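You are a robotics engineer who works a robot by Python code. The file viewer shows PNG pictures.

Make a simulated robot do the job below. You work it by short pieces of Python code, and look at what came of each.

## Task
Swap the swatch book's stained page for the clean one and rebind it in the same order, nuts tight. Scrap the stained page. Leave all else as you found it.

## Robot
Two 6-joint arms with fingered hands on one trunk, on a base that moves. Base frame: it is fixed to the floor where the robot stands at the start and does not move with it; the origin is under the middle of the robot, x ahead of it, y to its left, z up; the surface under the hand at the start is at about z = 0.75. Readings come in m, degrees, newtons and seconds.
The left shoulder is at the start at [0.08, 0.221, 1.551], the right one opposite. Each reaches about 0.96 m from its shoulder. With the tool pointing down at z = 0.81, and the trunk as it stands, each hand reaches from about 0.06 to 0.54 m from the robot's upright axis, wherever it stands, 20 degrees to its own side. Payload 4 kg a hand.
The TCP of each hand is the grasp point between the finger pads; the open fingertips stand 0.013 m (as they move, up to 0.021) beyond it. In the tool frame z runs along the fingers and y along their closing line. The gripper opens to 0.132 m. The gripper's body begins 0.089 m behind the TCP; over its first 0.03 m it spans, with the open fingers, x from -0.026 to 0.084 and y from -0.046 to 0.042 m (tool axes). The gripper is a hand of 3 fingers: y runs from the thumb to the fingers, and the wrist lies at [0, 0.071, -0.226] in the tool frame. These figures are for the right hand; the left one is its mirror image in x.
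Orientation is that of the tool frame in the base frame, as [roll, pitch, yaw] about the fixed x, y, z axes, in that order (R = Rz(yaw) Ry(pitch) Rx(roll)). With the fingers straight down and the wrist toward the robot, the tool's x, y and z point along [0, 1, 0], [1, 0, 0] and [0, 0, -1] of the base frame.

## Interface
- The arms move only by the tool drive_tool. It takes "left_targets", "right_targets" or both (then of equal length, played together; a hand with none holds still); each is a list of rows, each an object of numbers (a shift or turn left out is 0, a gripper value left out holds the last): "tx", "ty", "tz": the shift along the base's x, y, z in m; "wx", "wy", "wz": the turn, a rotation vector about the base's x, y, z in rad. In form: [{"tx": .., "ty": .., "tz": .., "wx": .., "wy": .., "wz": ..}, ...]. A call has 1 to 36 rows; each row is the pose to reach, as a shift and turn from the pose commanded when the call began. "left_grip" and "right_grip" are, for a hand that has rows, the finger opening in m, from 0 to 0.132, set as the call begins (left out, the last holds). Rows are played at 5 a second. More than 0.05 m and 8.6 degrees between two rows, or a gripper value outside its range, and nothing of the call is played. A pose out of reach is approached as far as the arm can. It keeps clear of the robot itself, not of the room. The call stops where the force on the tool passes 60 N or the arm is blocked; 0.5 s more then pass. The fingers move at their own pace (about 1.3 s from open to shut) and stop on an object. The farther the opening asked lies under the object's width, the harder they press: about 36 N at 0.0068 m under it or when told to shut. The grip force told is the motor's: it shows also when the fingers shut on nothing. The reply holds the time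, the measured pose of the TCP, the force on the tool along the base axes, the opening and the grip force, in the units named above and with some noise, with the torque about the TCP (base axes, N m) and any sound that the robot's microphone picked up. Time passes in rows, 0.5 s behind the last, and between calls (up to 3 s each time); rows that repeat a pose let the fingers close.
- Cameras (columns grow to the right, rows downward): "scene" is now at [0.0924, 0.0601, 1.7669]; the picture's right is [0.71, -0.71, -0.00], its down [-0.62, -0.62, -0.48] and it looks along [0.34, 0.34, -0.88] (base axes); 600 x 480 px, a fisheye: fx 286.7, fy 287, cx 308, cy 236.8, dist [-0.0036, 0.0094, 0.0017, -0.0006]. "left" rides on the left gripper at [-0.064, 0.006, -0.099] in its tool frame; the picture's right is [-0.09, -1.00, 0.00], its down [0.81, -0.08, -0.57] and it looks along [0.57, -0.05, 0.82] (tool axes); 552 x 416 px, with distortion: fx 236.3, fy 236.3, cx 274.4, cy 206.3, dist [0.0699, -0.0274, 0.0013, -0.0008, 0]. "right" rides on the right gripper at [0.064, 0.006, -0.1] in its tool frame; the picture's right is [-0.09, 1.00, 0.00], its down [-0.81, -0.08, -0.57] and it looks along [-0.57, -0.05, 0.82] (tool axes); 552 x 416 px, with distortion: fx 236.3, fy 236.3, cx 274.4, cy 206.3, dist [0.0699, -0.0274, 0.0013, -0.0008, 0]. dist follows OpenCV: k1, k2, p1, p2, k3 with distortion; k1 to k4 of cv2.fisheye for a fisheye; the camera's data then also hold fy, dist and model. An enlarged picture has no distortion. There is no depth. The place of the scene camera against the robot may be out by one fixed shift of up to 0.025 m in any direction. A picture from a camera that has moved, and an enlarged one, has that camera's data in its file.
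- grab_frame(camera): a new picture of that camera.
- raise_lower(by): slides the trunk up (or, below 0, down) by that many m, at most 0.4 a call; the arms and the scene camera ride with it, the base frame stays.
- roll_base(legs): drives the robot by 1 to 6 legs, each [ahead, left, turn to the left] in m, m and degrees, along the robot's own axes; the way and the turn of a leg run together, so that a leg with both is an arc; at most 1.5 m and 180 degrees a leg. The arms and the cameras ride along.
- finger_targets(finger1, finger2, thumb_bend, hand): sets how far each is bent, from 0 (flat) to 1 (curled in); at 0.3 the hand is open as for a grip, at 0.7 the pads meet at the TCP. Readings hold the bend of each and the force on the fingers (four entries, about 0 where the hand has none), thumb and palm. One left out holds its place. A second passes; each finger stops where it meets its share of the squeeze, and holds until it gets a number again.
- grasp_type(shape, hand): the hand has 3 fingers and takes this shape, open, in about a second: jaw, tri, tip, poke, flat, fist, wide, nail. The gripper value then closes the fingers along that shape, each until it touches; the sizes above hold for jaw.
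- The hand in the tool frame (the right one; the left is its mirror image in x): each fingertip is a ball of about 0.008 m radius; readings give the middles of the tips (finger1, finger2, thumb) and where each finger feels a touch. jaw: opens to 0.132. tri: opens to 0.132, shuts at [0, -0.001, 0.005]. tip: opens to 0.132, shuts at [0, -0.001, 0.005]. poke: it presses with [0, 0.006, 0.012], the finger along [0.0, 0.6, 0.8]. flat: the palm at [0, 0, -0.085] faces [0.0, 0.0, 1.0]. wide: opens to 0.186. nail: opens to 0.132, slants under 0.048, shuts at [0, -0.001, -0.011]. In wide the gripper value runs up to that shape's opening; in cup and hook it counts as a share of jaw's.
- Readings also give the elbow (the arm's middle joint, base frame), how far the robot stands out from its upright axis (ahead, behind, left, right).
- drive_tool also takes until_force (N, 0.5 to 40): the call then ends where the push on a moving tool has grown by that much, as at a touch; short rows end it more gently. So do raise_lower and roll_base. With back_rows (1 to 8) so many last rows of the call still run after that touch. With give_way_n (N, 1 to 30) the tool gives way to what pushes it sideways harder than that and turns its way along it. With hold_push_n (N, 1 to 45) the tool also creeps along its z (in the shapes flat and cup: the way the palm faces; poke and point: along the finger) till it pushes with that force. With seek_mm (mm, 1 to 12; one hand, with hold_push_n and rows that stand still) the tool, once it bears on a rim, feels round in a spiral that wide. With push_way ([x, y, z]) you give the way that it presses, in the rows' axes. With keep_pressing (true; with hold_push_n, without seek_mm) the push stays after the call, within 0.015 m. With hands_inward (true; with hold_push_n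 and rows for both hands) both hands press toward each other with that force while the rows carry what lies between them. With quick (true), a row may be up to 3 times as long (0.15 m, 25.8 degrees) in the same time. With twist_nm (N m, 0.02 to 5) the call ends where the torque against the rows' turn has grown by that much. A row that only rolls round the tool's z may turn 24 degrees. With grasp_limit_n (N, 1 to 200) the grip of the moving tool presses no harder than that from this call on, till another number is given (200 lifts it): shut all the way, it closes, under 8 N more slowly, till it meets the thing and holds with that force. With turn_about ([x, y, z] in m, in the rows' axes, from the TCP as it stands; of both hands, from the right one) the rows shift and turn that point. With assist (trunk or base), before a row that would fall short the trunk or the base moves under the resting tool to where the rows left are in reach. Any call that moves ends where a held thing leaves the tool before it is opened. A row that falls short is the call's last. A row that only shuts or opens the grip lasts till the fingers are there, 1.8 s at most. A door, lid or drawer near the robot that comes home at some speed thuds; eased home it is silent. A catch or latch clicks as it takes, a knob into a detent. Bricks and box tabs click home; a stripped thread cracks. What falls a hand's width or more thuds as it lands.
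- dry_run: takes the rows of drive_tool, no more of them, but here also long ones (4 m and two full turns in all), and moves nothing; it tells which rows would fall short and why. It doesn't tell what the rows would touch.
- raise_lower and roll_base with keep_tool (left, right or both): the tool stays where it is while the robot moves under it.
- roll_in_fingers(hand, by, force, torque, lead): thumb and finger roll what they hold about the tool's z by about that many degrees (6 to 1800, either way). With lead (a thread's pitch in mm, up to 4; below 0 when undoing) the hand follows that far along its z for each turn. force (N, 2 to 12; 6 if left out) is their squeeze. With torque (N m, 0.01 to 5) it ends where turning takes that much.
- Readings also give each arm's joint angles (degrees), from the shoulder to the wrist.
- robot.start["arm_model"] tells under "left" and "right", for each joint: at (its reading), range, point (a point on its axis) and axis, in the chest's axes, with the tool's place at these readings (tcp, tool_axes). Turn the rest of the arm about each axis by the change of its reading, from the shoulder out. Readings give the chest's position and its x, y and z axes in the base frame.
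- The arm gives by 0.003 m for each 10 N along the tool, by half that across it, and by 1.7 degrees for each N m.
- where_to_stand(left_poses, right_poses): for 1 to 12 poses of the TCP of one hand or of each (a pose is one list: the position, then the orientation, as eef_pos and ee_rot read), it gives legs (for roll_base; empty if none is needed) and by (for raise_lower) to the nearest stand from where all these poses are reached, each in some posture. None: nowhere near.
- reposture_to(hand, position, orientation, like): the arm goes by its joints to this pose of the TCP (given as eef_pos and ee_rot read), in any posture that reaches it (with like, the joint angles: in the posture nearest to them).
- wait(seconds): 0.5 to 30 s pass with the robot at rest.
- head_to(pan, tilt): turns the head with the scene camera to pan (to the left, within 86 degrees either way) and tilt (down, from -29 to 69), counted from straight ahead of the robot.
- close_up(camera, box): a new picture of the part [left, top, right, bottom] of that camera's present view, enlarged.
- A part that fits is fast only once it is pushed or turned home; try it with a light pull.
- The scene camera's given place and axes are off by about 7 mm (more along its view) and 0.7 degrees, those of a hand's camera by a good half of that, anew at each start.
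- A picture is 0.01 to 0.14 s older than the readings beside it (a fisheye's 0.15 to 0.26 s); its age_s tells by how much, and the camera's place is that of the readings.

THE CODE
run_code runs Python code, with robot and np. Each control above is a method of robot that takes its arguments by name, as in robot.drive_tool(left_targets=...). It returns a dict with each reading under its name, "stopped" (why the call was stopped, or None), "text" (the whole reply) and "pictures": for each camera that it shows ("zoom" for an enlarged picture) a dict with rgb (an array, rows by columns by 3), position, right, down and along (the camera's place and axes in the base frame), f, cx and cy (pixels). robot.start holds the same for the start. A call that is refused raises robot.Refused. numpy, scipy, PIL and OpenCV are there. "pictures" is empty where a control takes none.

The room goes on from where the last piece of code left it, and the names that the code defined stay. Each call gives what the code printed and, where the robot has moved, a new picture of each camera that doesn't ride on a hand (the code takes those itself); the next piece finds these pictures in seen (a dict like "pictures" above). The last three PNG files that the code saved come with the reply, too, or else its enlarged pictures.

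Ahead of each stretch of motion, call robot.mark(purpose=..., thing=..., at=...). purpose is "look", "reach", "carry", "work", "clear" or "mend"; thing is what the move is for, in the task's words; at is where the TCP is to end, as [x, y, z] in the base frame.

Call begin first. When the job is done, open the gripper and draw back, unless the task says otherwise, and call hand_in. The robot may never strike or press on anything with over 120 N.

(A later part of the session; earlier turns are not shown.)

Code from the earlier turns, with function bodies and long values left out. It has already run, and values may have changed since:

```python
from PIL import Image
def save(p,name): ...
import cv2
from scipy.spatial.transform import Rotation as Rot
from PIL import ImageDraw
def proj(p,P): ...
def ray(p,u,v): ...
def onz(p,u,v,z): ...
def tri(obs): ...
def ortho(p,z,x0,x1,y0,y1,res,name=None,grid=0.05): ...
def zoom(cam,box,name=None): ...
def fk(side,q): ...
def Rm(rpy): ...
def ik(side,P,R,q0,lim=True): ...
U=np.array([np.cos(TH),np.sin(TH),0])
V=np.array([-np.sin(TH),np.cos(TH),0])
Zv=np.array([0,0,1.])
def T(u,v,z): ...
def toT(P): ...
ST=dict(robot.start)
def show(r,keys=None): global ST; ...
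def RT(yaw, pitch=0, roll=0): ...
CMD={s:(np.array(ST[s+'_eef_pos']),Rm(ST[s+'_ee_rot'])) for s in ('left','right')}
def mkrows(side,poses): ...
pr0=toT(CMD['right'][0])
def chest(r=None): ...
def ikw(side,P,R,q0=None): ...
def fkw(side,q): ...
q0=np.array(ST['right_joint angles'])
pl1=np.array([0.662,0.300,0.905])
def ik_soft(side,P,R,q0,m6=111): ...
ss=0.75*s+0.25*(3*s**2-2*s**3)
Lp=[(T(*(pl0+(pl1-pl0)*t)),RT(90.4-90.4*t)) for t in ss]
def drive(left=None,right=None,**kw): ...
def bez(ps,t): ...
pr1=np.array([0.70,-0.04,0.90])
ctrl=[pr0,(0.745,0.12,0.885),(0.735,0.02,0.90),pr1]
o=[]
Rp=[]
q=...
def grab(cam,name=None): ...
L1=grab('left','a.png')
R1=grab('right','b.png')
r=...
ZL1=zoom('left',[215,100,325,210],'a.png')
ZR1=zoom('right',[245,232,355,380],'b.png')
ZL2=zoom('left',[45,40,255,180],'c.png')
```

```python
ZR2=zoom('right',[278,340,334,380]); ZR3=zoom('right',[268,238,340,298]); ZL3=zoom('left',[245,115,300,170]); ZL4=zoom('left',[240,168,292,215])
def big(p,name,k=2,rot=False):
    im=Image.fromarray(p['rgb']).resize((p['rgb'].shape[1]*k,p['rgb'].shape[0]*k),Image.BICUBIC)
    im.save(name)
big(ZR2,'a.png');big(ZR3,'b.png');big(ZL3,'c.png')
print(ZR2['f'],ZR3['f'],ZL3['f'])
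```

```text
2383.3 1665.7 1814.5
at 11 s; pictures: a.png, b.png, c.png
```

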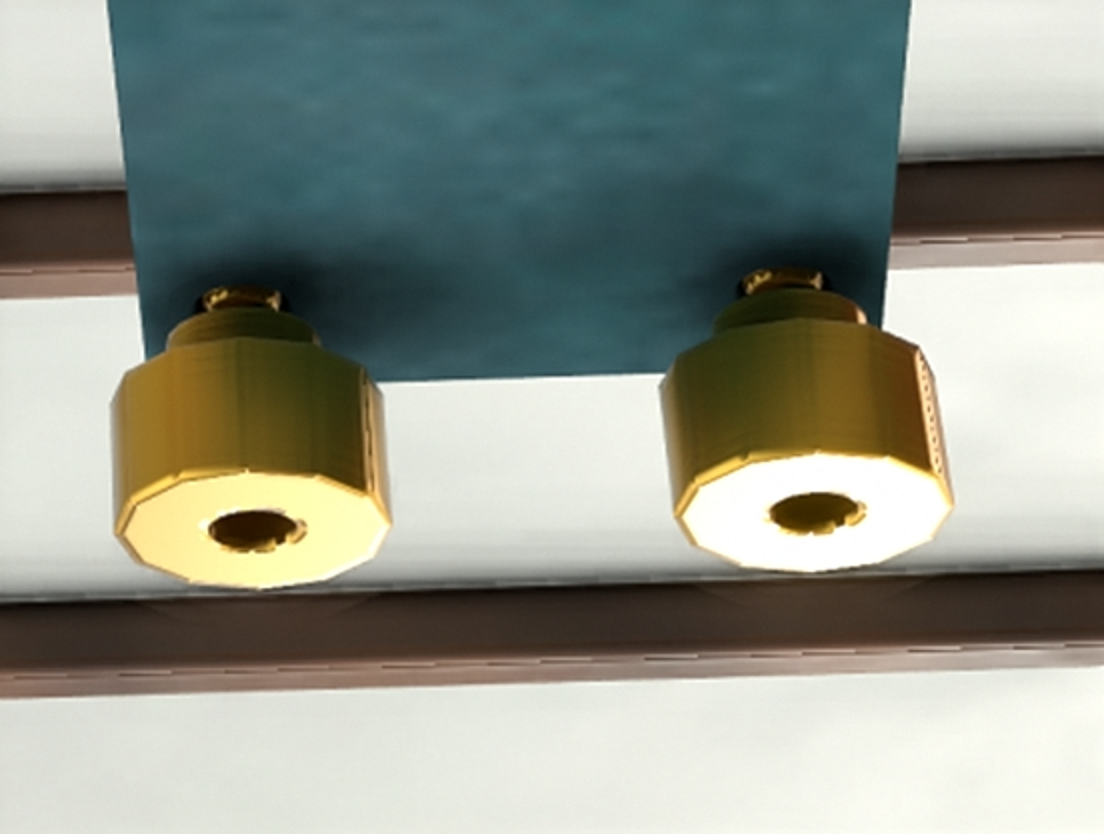

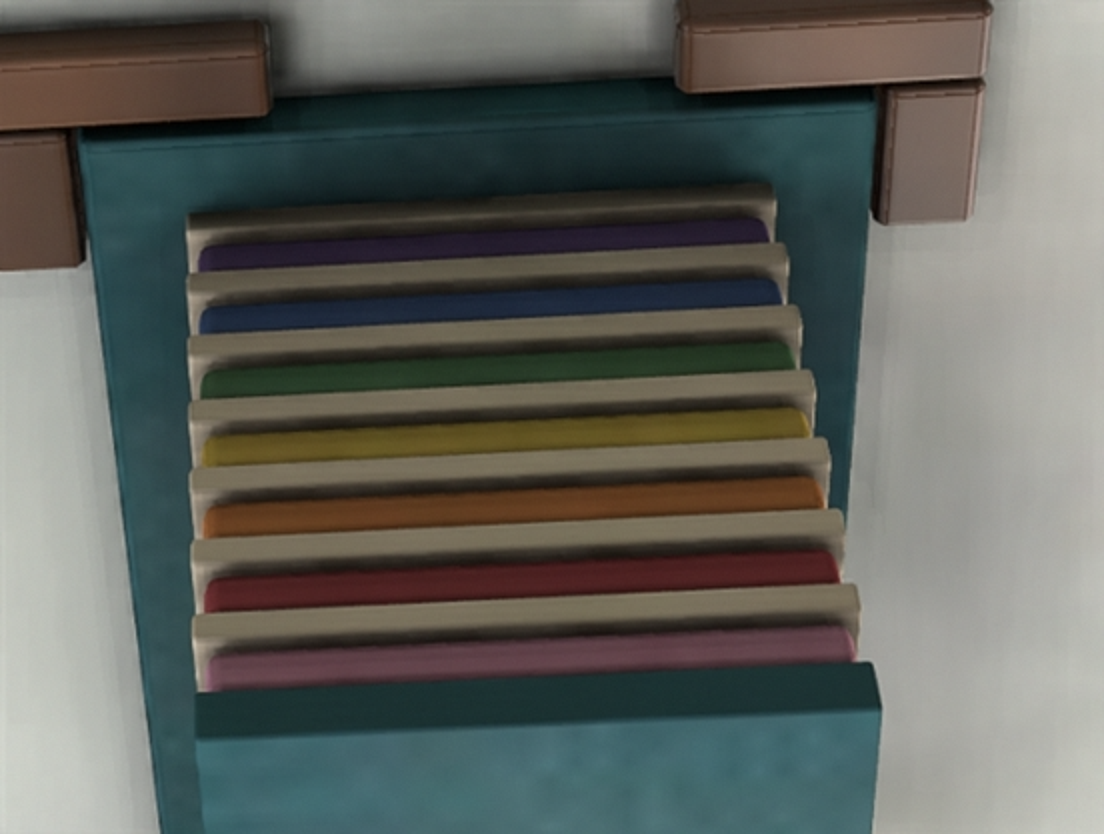

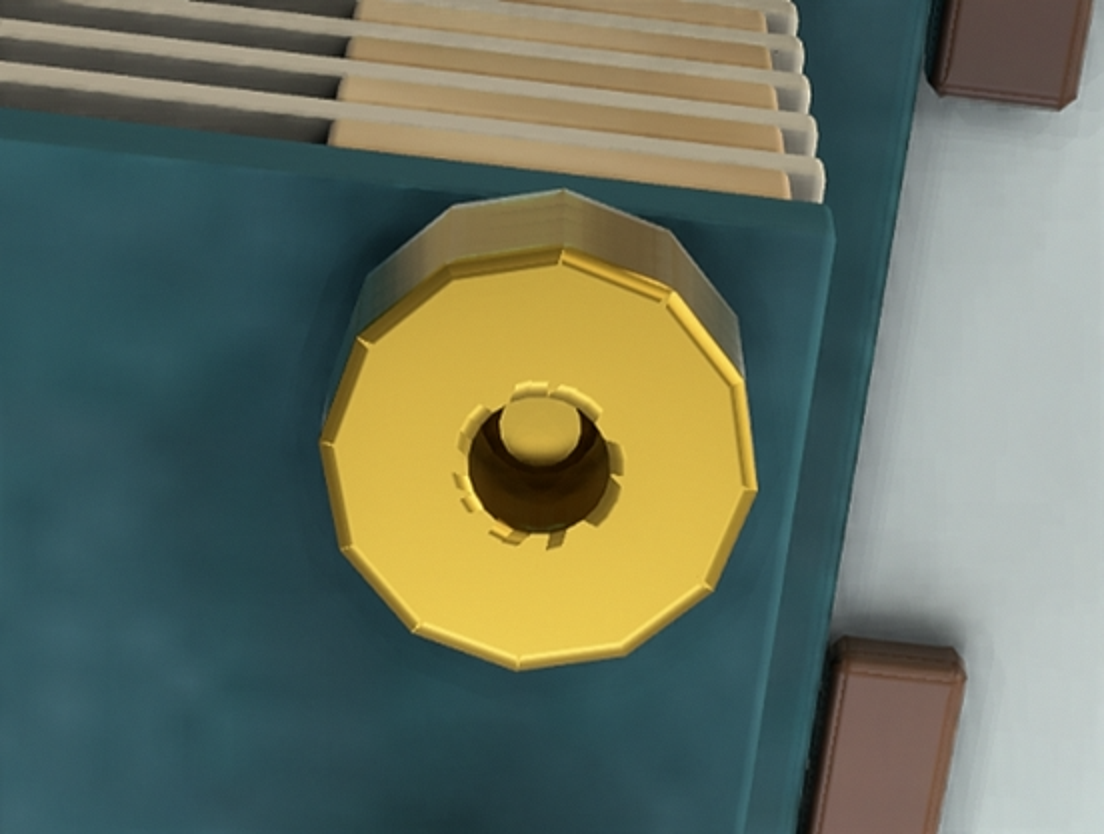

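```python
h=lambda u,v:((u+0.5)/2-0.5,(v+0.5)/2-0.5)
X,e=tri([(ZL3,*h(539,460)),(ZR2,*h(816,512))]); print('near',toT(X),e); NN=X
X,e=tri([(ZL1,262,356),(ZR2,*h(254,529))]); print('far',toT(X),e); NF=X
X,e=tri([(ZL3,*h(833,237)),(ZR1,340,353)]); print('coverNL',toT(X),e)
X,e=tri([(ZL1,318,355),(ZR1,233,357)]); print('coverFL',toT(X),e)
X,e=tri([(ZL2,15,186),(ZR3,*h(880,708))]); print('coverNR',toT(X),e)
X,e=tri([(ZL2,87,379),(ZR3,*h(197,739))]); print('coverFR',toT(X),e)
X,e=tri([(ZL2,130,261),(ZR1,311,203)]); print('labelNR',toT(X),e)
X,e=tri([(ZL2,154,339),(ZR1,258,205)]); print('labelFR',toT(X),e)
X,e=tri([(ZL2,111,113),(ZR3,*h(872,108))]); print('baseNR',toT(X),e)
for z in (0.835,0.84,0.845):
    a=onz(ZL3,*h(539,460),z); b=onz(ZL1,262,356,z); print(z,toT(a),toT(b),np.linalg.norm(a-b), np.linalg.norm(onz(ZL3,*h(321,444),z)-onz(ZL3,*h(757,490),z)))
# fingertips as the camera sees them
im=Image.fromarray(L1['rgb']).resize((1104,832)); D=ImageDraw.Draw(im)
Pl=np.array(ST['left_eef_pos']);Rl=Rm(ST['left_ee_rot'])
for t in ST['left_fingertips']:
    c=Pl+Rl@np.array(t); uv=proj(L1,c)[0]*2+.5; rr=2*236.3*0.008/((c-L1['position'])@L1['along']); D.ellipse([uv[0]-rr,uv[1]-rr,uv[0]+rr,uv[1]+rr],outline='red')
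im.save('a.png')
```

```text
near [0.6605 0.2979 0.8419] [array([ 3.2, 27.8]), array([14.9, -8.7])]
far [0.7029 0.2973 0.8412] [array([ 1.3, 13.4]), array([ 15.2, -13.2])]
coverNL [0.653  0.3118 0.8257] [array([ 2.1, 21. ]), array([ 3.3, -1.7])]
coverFL [0.7117 0.3109 0.8248] [array([ 1.2, 12.6]), array([ 4.3, -3.7])]
coverNR [0.6498 0.1434 0.8253] [array([4.9, 9.2]), array([12.8, -3.7])]
coverFR [0.7079 0.1411 0.8252] [array([2.7, 9.5]), array([15.3, -8.7])]
labelNR [0.6679 0.1675 0.826 ] [array([ 4.1, 10.9]), array([ 6.3, -2.5])]
labelFR [0.6912 0.1668 0.8259] [array([2.6, 8.8]), array([ 5.4, -2.8])]
baseNR [0.6402 0.1338 0.7638] [array([3.2, 6.6]), array([ 9.7, -2.5])]
0.835 [0.6603 0.2975 0.835 ] [0.7034 0.2969 0.835 ] 0.04303181340738824 0.02150458852612431
0.84 [0.6585 0.2974 0.84  ] [0.7002 0.2968 0.84  ] 0.041780888599033825 0.020879455138736926
0.845 [0.6566 0.2973 0.845 ] [0.6971 0.2967 0.845 ] 0.04052996379067952 0.0202543217513496
at 11 s; pictures: a.png
```

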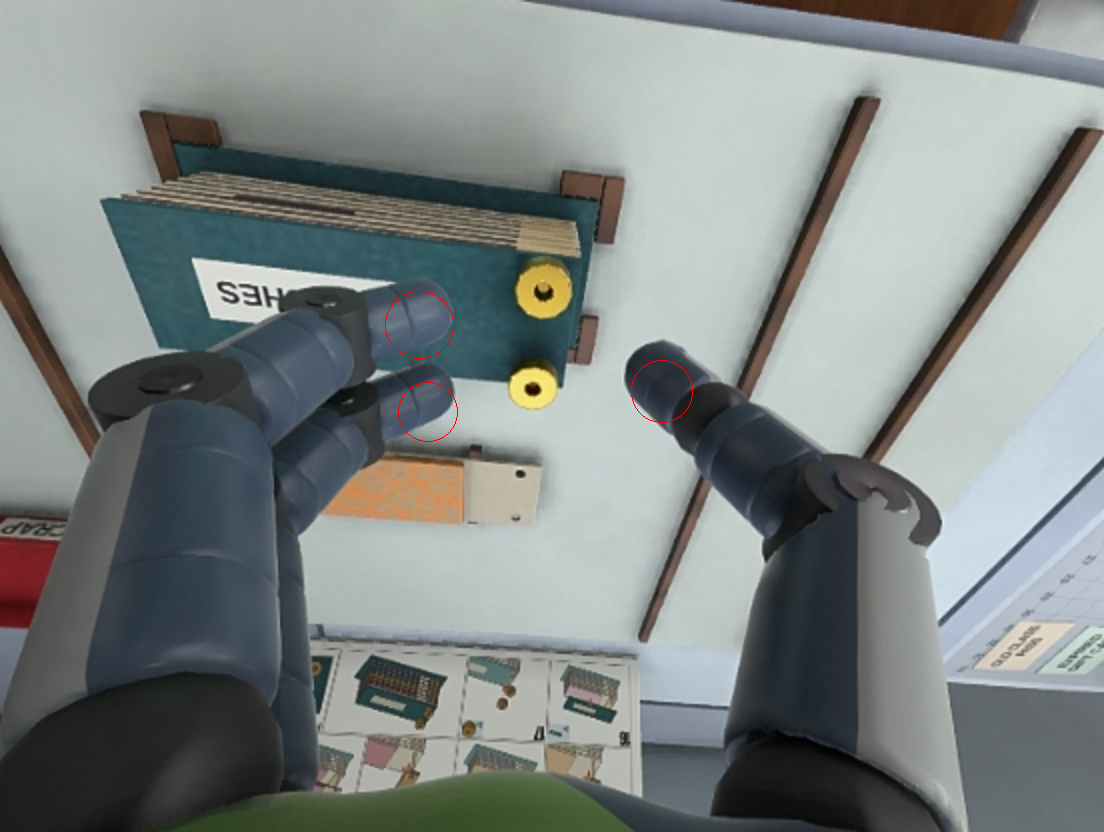

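```python
def tips_world(side,r=None):
    r=r or ST; P=np.array(r[side+'_eef_pos']);R=Rm(r[side+'_ee_rot']); return [P+R@np.array(t) for t in r[side+'_fingertips']]
def toolpose(side,r=None):
    r=r or ST; return np.array(r[side+'_eef_pos']),Rm(r[side+'_ee_rot'])
for side,p in (('left',L1),('right',R1)):
    P,R=toolpose(side); print(side,R.T@(p['position']-P),R.T@p['right'],R.T@p['down'],R.T@p['along'])
ZTL=zoom('left',[180,125,370,225]); ZTR=zoom('right',[140,120,420,240])
ZTLa=zoom('left',[170,130,260,220]); ZTLb=zoom('left',[295,160,365,215]); ZTRa=zoom('right',[335,130,415,225]); ZTRb=zoom('right',[130,165,200,225])
def mont(ps,name,k=1,cols=2):
    H,W=ps[0]['rgb'].shape[:2]; rows=(len(ps)+cols-1)//cols
    M=Image.new('RGB',(W*cols*k,H*rows*k))
    for i,p in enumerate(ps): M.paste(Image.fromarray(p['rgb']).resize((W*k,H*k),Image.BICUBIC),((i%cols)*W*k,(i//cols)*H*k))
    M.save(name); return M
mont([ZTLa,ZTLb,ZTRa,ZTRb],'a.png')
ST1=dict(ST)
```

```text
left [-0.0631  0.0038 -0.0993] [-0.0924 -0.9957  0.0013] [ 0.8149 -0.0763 -0.5744] [ 0.5721 -0.052   0.8185]
right [ 0.0639  0.0089 -0.1006] [-0.0923  0.9957 -0.0009] [-0.815  -0.0761 -0.5744] [-0.572  -0.0523  0.8186]
at 11 s; pictures: a.png
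```

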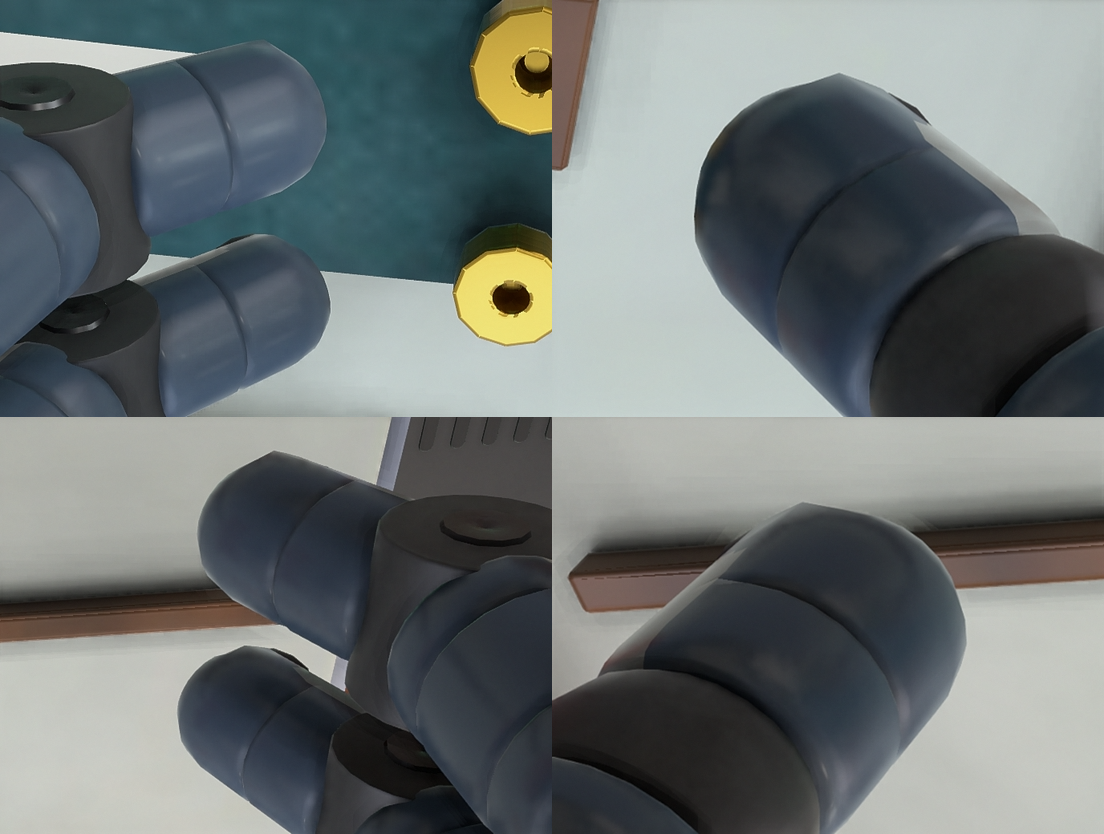

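```python
def _orth(r,d,a):
    M=np.array([r,d,a],float).T; u_,s_,vt=np.linalg.svd(M); return u_@vt
MNT={'left':(np.array([-0.064,0.006,-0.099]),_orth([-0.0923,-0.9957,0],[0.815,-0.076,-0.5744],[0.572,-0.0525,0.8186])),
     'right':(np.array([0.064,0.006,-0.100]),_orth([-0.0923,0.9957,0],[-0.815,-0.076,-0.5744],[-0.572,-0.0525,0.8186]))}
def camR(p): return np.array([p['right'],p['down'],p['along']]).T
def tool_from(p,side):
    R=camR(p)@MNT[side][1].T; return p['position']-R@MNT[side][0],R
def ballpts(p,c,rad=0.008):
    d=c-p['position']; L=np.linalg.norm(d); d=d/L; a=np.cross(d,[0.3,0.5,0.1]);a/=np.linalg.norm(a);b=np.cross(d,a)
    th=np.linspace(0,2*np.pi,60); return proj(p,c+rad*1.003*(np.outer(np.cos(th),a)+np.outer(np.sin(th),b)))
def overlay(p,curves=(),points=(),k=1):
    im=Image.fromarray(p['rgb']).resize((p['rgb'].shape[1]*k,p['rgb'].shape[0]*k),Image.BICUBIC); D=ImageDraw.Draw(im)
    for c in curves: D.line([tuple((x+0.5)*k-0.5) for x in c],fill='red')
    for x in points:
        x=(np.array(x)+0.5)*k-0.5; D.line([x[0]-4,x[1],x[0]+4,x[1]],fill='red');D.line([x[0],x[1]-4,x[0],x[1]+4],fill='red')
    return {'rgb':np.array(im)}
o=[]
for side,p in (('left',ZTLa),('left',ZTLb),('right',ZTRa),('right',ZTRb)):
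    P,R=tool_from(p,side); print(side,toT(P),Rot.from_matrix(R).as_euler('xyz',degrees=True))
    o.append(overlay(p,[ballpts(p,P+R@np.array(t)) for t in ST1[side+'_fingertips']]))
mont(o,'a.png')
r=robot.grab_frame(camera='left'); print({k:v for k,v in r.items() if k!='pictures'})
```

```text
left [0.6598 0.2998 0.9078] [179.9451   0.1907  10.1019]
left [0.6598 0.2998 0.9078] [179.9451   0.1907  10.1019]
right [ 0.6988 -0.042   0.9023] [-179.9323    0.1021  -79.9983]
right [ 0.6988 -0.042   0.9023] [-179.9323    0.1021  -79.9983]
{'stopped': None, 'text': 'taken', 'taken': ''}
at 11 s; pictures: a.png
```

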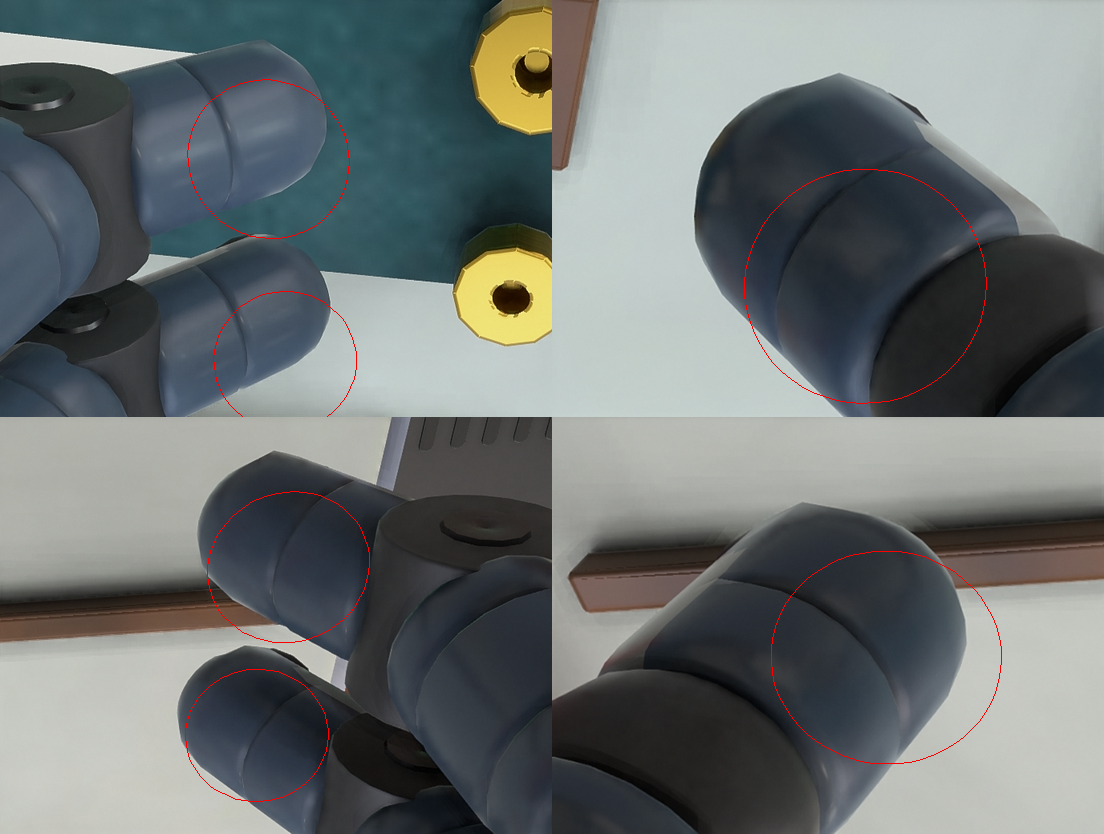

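```python
def sync(side):
    p=grab(side); CMD[side]=tool_from(p,side); return p
def path(side,pts,R1=None,step=0.02,nmin=3,n=None,rstep=7.0,ease=True,Rspan=(0,1)):
    """smooth path from the commanded pose through table-frame points (corners rounded)"""
    P0,R0_=CMD[side]; W=[P0]+[T(*p) for p in pts]
    dense=[W[0]]
    for i in range(1,len(W)):
        if i<len(W)-1:
            a,b,c=W[i-1],W[i],W[i+1]; rr=min(0.025,0.45*np.linalg.norm(b-a),0.45*np.linalg.norm(c-b))
            p0=b+(a-b)/np.linalg.norm(a-b)*rr; p1=b+(c-b)/np.linalg.norm(c-b)*rr
            dense+= [bez([p0,b,p1],t) for t in np.linspace(0,1,9)]
        else: dense.append(W[i])
    dense=np.array(dense); L=np.r_[0,np.cumsum(np.linalg.norm(np.diff(dense,axis=0),axis=1))]
    R1=R0_ if R1 is None else R1; w=Rot.from_matrix(R1@R0_.T).as_rotvec(); ang=np.degrees(np.linalg.norm(w))
    k=1.35 if ease else 1
    if n is None: n=int(min(36,max(nmin,np.ceil(k*L[-1]/step),np.ceil(k*ang/rstep/(Rspan[1]-Rspan[0])))))
    s=np.linspace(0,1,n+1)[1:]
    if ease: s=0.3*s+0.7*(3*s**2-2*s**3)
    out=[]
    for t in s:
        P=np.array([np.interp(t*L[-1],L,dense[:,j]) for j in range(3)]) if L[-1]>1e-9 else W[-1]
        tr=np.clip((t-Rspan[0])/(Rspan[1]-Rspan[0]),0,1)
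        out.append((P,Rot.from_rotvec(w*tr).as_matrix()@R0_))
    return out
sync('left');sync('right')
robot.mark(purpose='reach',thing='near nut',at=T(0.662,0.301,0.845).tolist())
r=drive(left=path('left',[(0.662,0.301,0.845)],RT(0),step=0.012),until_force=3,left_grip=0.038)
print(r['left_fingertips'])
L2=grab('left'); print(toT(tool_from(L2,'left')[0])); ZL5=zoom('left',[190,125,360,260]); big(ZL5,'a.png'); ST2=dict(ST)
ZR4=zoom('right',[262,335,350,400]); big(ZR4,'b.png')
```

```text
t 14.8 stopped: None
L T [0.6625 0.2985 0.8452] rot [180.0, -0.1, 10.2] F [0.6, 0.3, -0.3] M [-0.01, 0.0, 0.01] w 0.0362 gf 0.0 q [-10.9, 0.7, 0.0, 77.9, -39.3, -87.8, -74.5]
[[-0.0126, 0.0268, 0.0065], [0.0121, 0.0268, 0.0066], [0.001, -0.0284, 0.0039]]
[0.6614 0.2987 0.8468]
at 15 s; pictures: scene, a.png, b.png
```

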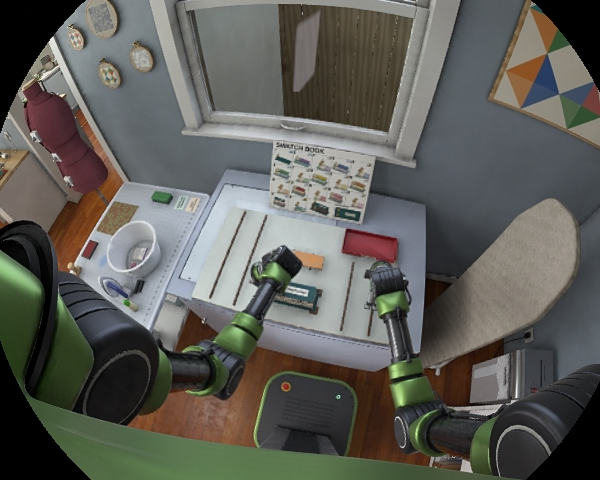

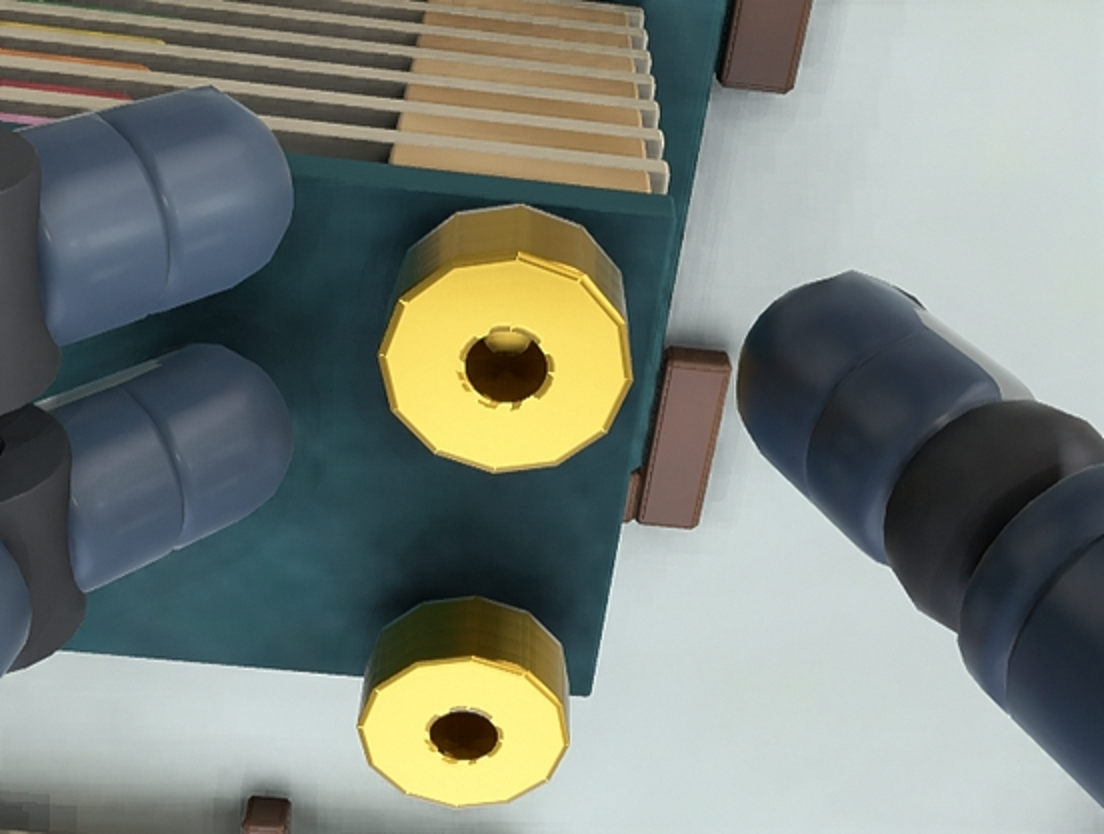

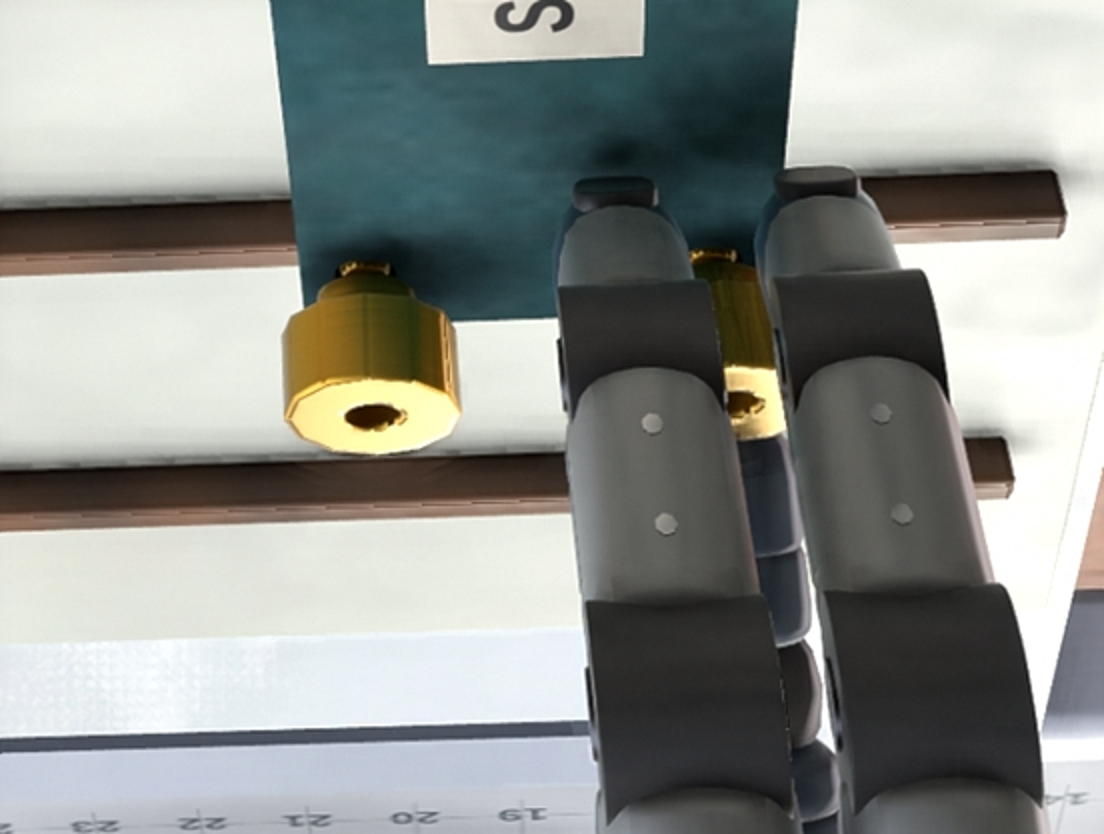

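```python
def onv(p,u,v,vv):
    d=ray(p,u,v); return p['position']+d*(vv-p['position']@V)/(d@V)
def onu(p,u,v,uu):
    d=ray(p,u,v); return p['position']+d*(uu-p['position']@U)/(d@U)
print('nail tips',toT(onv(ZR4,*h(615,178),0.271)),toT(onv(ZR4,*h(817,168),0.271)))
print('far nut top',toT(onv(ZR4,*h(375,416),0.299)),'near',toT(onv(ZR4,*h(742,403),0.299)))
print('head bottom front',toT(onv(ZR4,*h(368,292),0.289)),'head top front',toT(onv(ZR4,*h(372,378),0.289)),'collar bottom',toT(onv(ZR4,*h(365,274),0.2935)),'cover hole',toT(onv(ZR4,*h(365,272),0.299)))
X,e=tri([(ZL3,*h(539,460)),(ZL5,*h(507,368))]); print('near',toT(X),e)
X,e=tri([(ZL1,262,356),(ZL5,*h(464,735))]); print('far',toT(X),e)
for z in (0.838,0.84,0.842,0.844,0.846):
    a=onz(ZL5,*h(507,368),z); b=onz(ZL5,*h(464,735),z); print(z,toT(a),toT(b),np.linalg.norm(a-b), np.linalg.norm(onz(ZL5,*h(378,355),z)-onz(ZL5,*h(633,378),z)))
P,R=tool_from(ZL5,'left')
big(overlay(ZL5,[ballpts(ZL5,P+R@np.array(t)) for t in ST['left_fingertips']]),'a.png')
```

```text
nail tips [0.6744 0.271  0.8298] [0.6509 0.271  0.8297]
far nut top [0.7048 0.299  0.8427] near [0.6613 0.299  0.8429]
head bottom front [0.7046 0.289  0.8332] head top front [0.7046 0.289  0.8426] collar bottom [0.705  0.2935 0.8293] cover hole [0.7051 0.299  0.8267]
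near [0.659  0.2962 0.8386] [array([-13.2,  -1.2]), array([7.5, 0.7])]
far [0.7    0.2954 0.8404] [array([-6.3, -0.6]), array([6.8, 0.7])]
0.838 [0.6593 0.2949 0.838 ] [0.7023 0.2941 0.838 ] 0.042934369063717365 0.021532583979893084
0.84 [0.6582 0.2949 0.84  ] [0.7003 0.294  0.84  ] 0.042135590104392266 0.02113197776631372
0.842 [0.657  0.2948 0.842 ] [0.6983 0.294  0.842 ] 0.04133681114506728 0.020731371552734305
0.844 [0.6559 0.2948 0.844 ] [0.6964 0.294  0.844 ] 0.0405380321857424 0.020330765339154927
0.846 [0.6547 0.2947 0.846 ] [0.6944 0.294  0.846 ] 0.03973925322641731 0.01993015912557549
at 15 s; pictures: a.png
```

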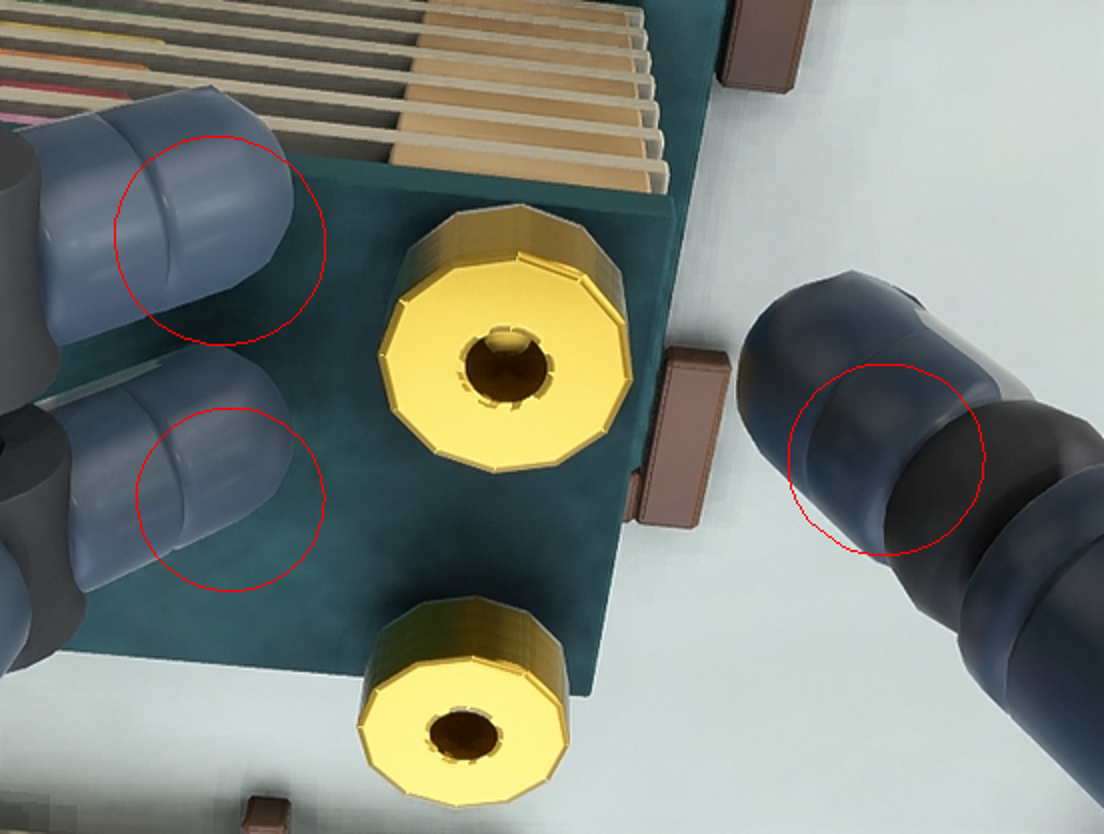

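```python
robot.mark(purpose='work',thing='near nut',at=T(0.662,0.30,0.847).tolist())
r=robot.roll_in_fingers(hand='left',by=-360,force=8,lead=-1.5); ST=r; print(r['text'])
ZL6=zoom('left',[190,125,360,260]); big(ZL6,'a.png')
ZR5=zoom('right',[262,335,350,400]); big(ZR5,'b.png')
```

```text
t: 69.2
left_eef_pos: [0.6022, 0.406, 0.8566]
left_ee_rot: [179.8, 0.2, 16.4]
left_wrist_force: [-0.3, 0.9, 0.6]
left_mean force: [-0.11, 1.77, 1.46]
left_ft_torque: [0.01, 0.06, 0.01]
left_grip_width: 0.0
left_finger_force: 8.3
left_shape: tip
left_bend: [0.7, 0.71, 0.7]
left_finger forces: [6.2, 3.2, 0.0, 0.1, 10.2, 0.1]
left_fingertips: [[-0.0122, 0.0083, 0.0057], [0.0118, 0.004, 0.0046], [0.0004, -0.0105, 0.0051]]
left_touch: [[-0.0076, 0.0058, 0.0148], [0.0072, 0.0029, 0.0134], [0.0002, -0.0119, 0.0147]]
left_joint angles: [-10.9, 1.9, 0.0, 78.6, -37.8, -93.2, -71.2]
left_elbow: [0.2876, 0.3428, 1.1781]
right_eef_pos: [0.6972, 0.0803, 0.9026]
right_ee_rot: [180.0, 0.0, -80.1]
right_wrist_force: [-1.2, -0.6, 0.2]
right_mean force: [-0.02, 0.17, -0.08]
right_ft_torque: [-0.07, -0.03, 0.03]
right_grip_width: 0.0846
right_finger_force: 0.1
right_shape: jaw
right_bend: [0.44, 0.44, 0.44]
right_finger forces: [0.0, 0.0, 0.2, 0.0, 0.0, 0.1]
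right_fingertips: [[0.011, 0.0498, 0.0039], [-0.0117, 0.0499, 0.005], [0.0002, -0.0523, 0.0043]]
right_joint angles: [-17.2, -5.3, 0.0, 94.0, -14.8, -50.9, -156.7]
right_elbow: [0.3246, -0.0901, 1.1715]
trunk travel left (down, up): [-0.804, 0.036]
robot x, y, heading: [0.2031, 0.1096, 10.4]
stands out: [0.558, 0.29, 0.305, 0.31]
chest position: [0.2052, 0.1107, 1.5504]
chest axes: [[0.9831, 0.1828, -0.0017], [-0.1828, 0.9831, -0.0002], [0.0016, 0.0005, 1.0]]
head pan, tilt: [12.0, 58.0]
fingers rolled: -295.0
strokes: 5
stopped: the grip shut on nothing
at 69 s; pictures: scene, a.png, b.png
```

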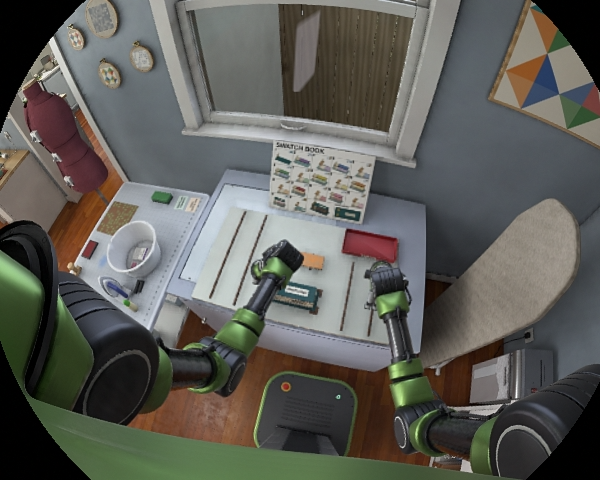

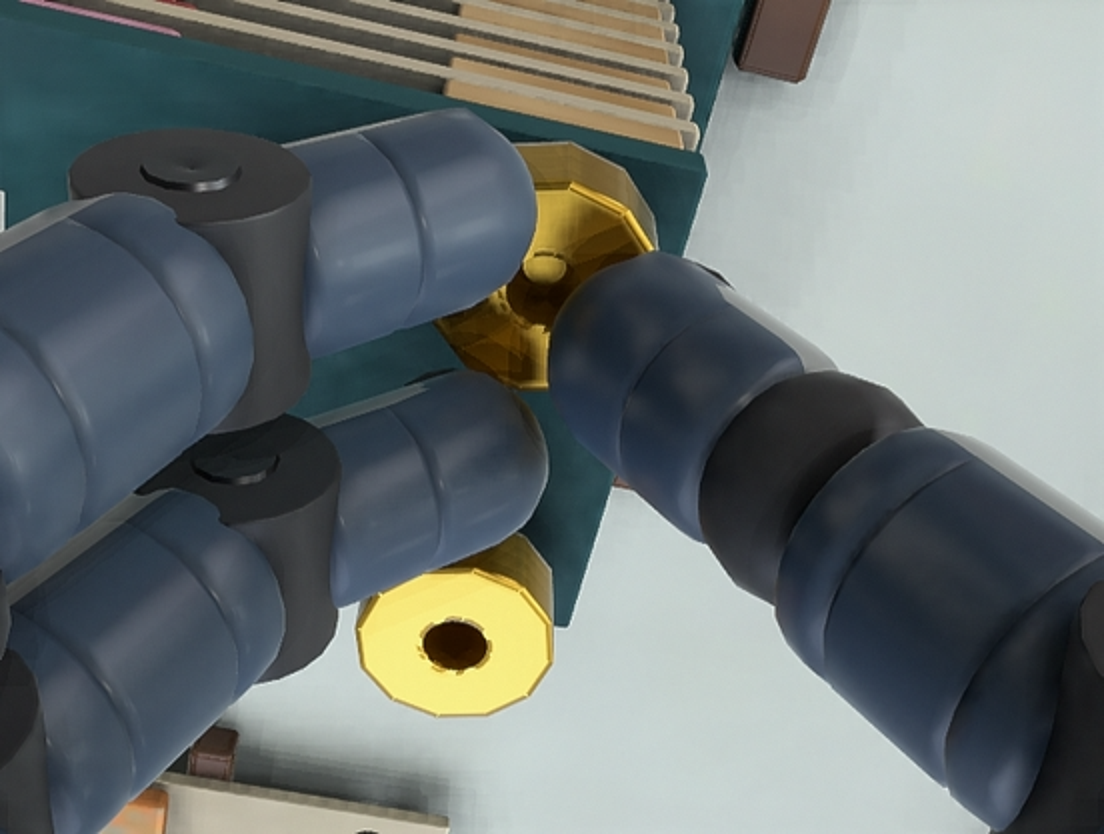

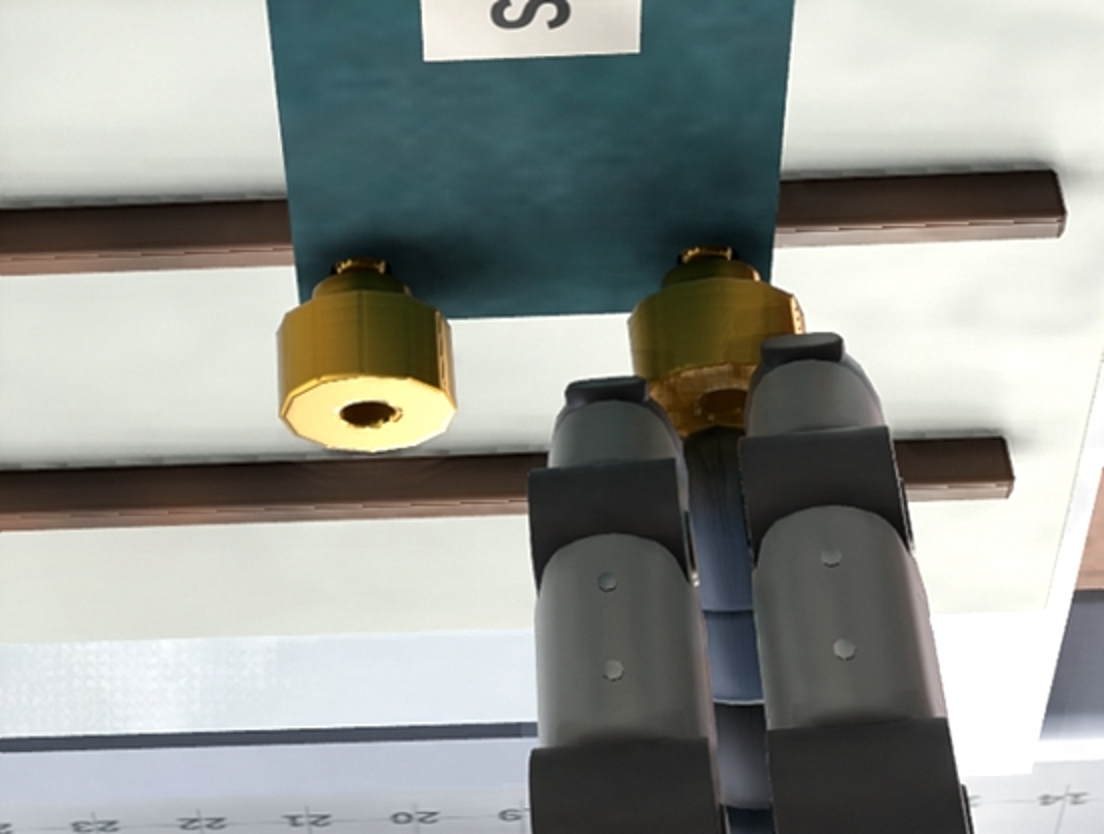

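```python
def est(side,r=None):
    r=r or ST; p=grab(side); P1,R1_=tool_from(p,side); P2,R2=toolpose(side,r)
    return (P1+P2)/2,R1_
CMD['left']=est('left'); print(toT(CMD['left'][0]))
c=toT(CMD['left'][0])
robot.mark(purpose='mend',thing='near nut',at=T(0.6625,0.298,0.8445).tolist())
ps=[(T(c[0],c[1],c[2]+0.001),CMD['left'][1])]*2
y0=6.4
for t in np.linspace(0,1,10)[1:]:
    tz=np.clip((t-0.3)/0.7,0,1)
    ps.append((T(c[0]+(0.6625-c[0])*t,c[1]+(0.298-c[1])*t,c[2]+0.001+(0.8445-c[2]-0.001)*tz),RT(y0+(-55-y0)*t)))
r=drive(left=ps,left_grip=0.033)
print(r['left_fingertips'],r['left_finger forces'])
def orthoT(p,z,u0,u1,v0,v1,res):
    us=np.arange(u1,u0,-res); vs=np.arange(v1,v0,-res)
    A,B=np.meshgrid(us,vs,indexing='ij'); P=A.ravel()[:,None]*U+B.ravel()[:,None]*V+z*Zv
    uv=proj(p,P).reshape(A.shape+(2,)).astype(np.float32)
    return {'rgb':cv2.remap(np.asarray(p['rgb']).astype(np.uint8),uv[...,0],uv[...,1],cv2.INTER_CUBIC)}
ZL7=zoom('left',[210,130,340,235]); big(ZL7,'a.png')
mont([orthoT(p,0.840,0.64,0.68,0.276,0.316,0.00008) for p in (ZL5,ZL7)],'b.png'); ZR6=zoom('right',[262,335,350,400]); big(ZR6,'c.png')
```

```text
[0.6636 0.2961 0.8573]
t 72.7 stopped: None
L T [0.6624 0.2991 0.846 ] rot [-179.6, -0.1, -45.0] F [-0.2, -0.4, 0.9] M [-0.01, 0.0, 0.03] w 0.0322 gf 0.1 q [-7.7, -8.9, 0.0, 87.6, -33.6, -51.5, -123.0]
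[[-0.0116, 0.0235, 0.0057], [0.0123, 0.0241, 0.0052], [0.0, -0.0259, 0.0042]] [0.0, 0.0, 0.0, 0.1, 0.0, 0.0]
at 73 s; pictures: scene, a.png, b.png, c.png
```

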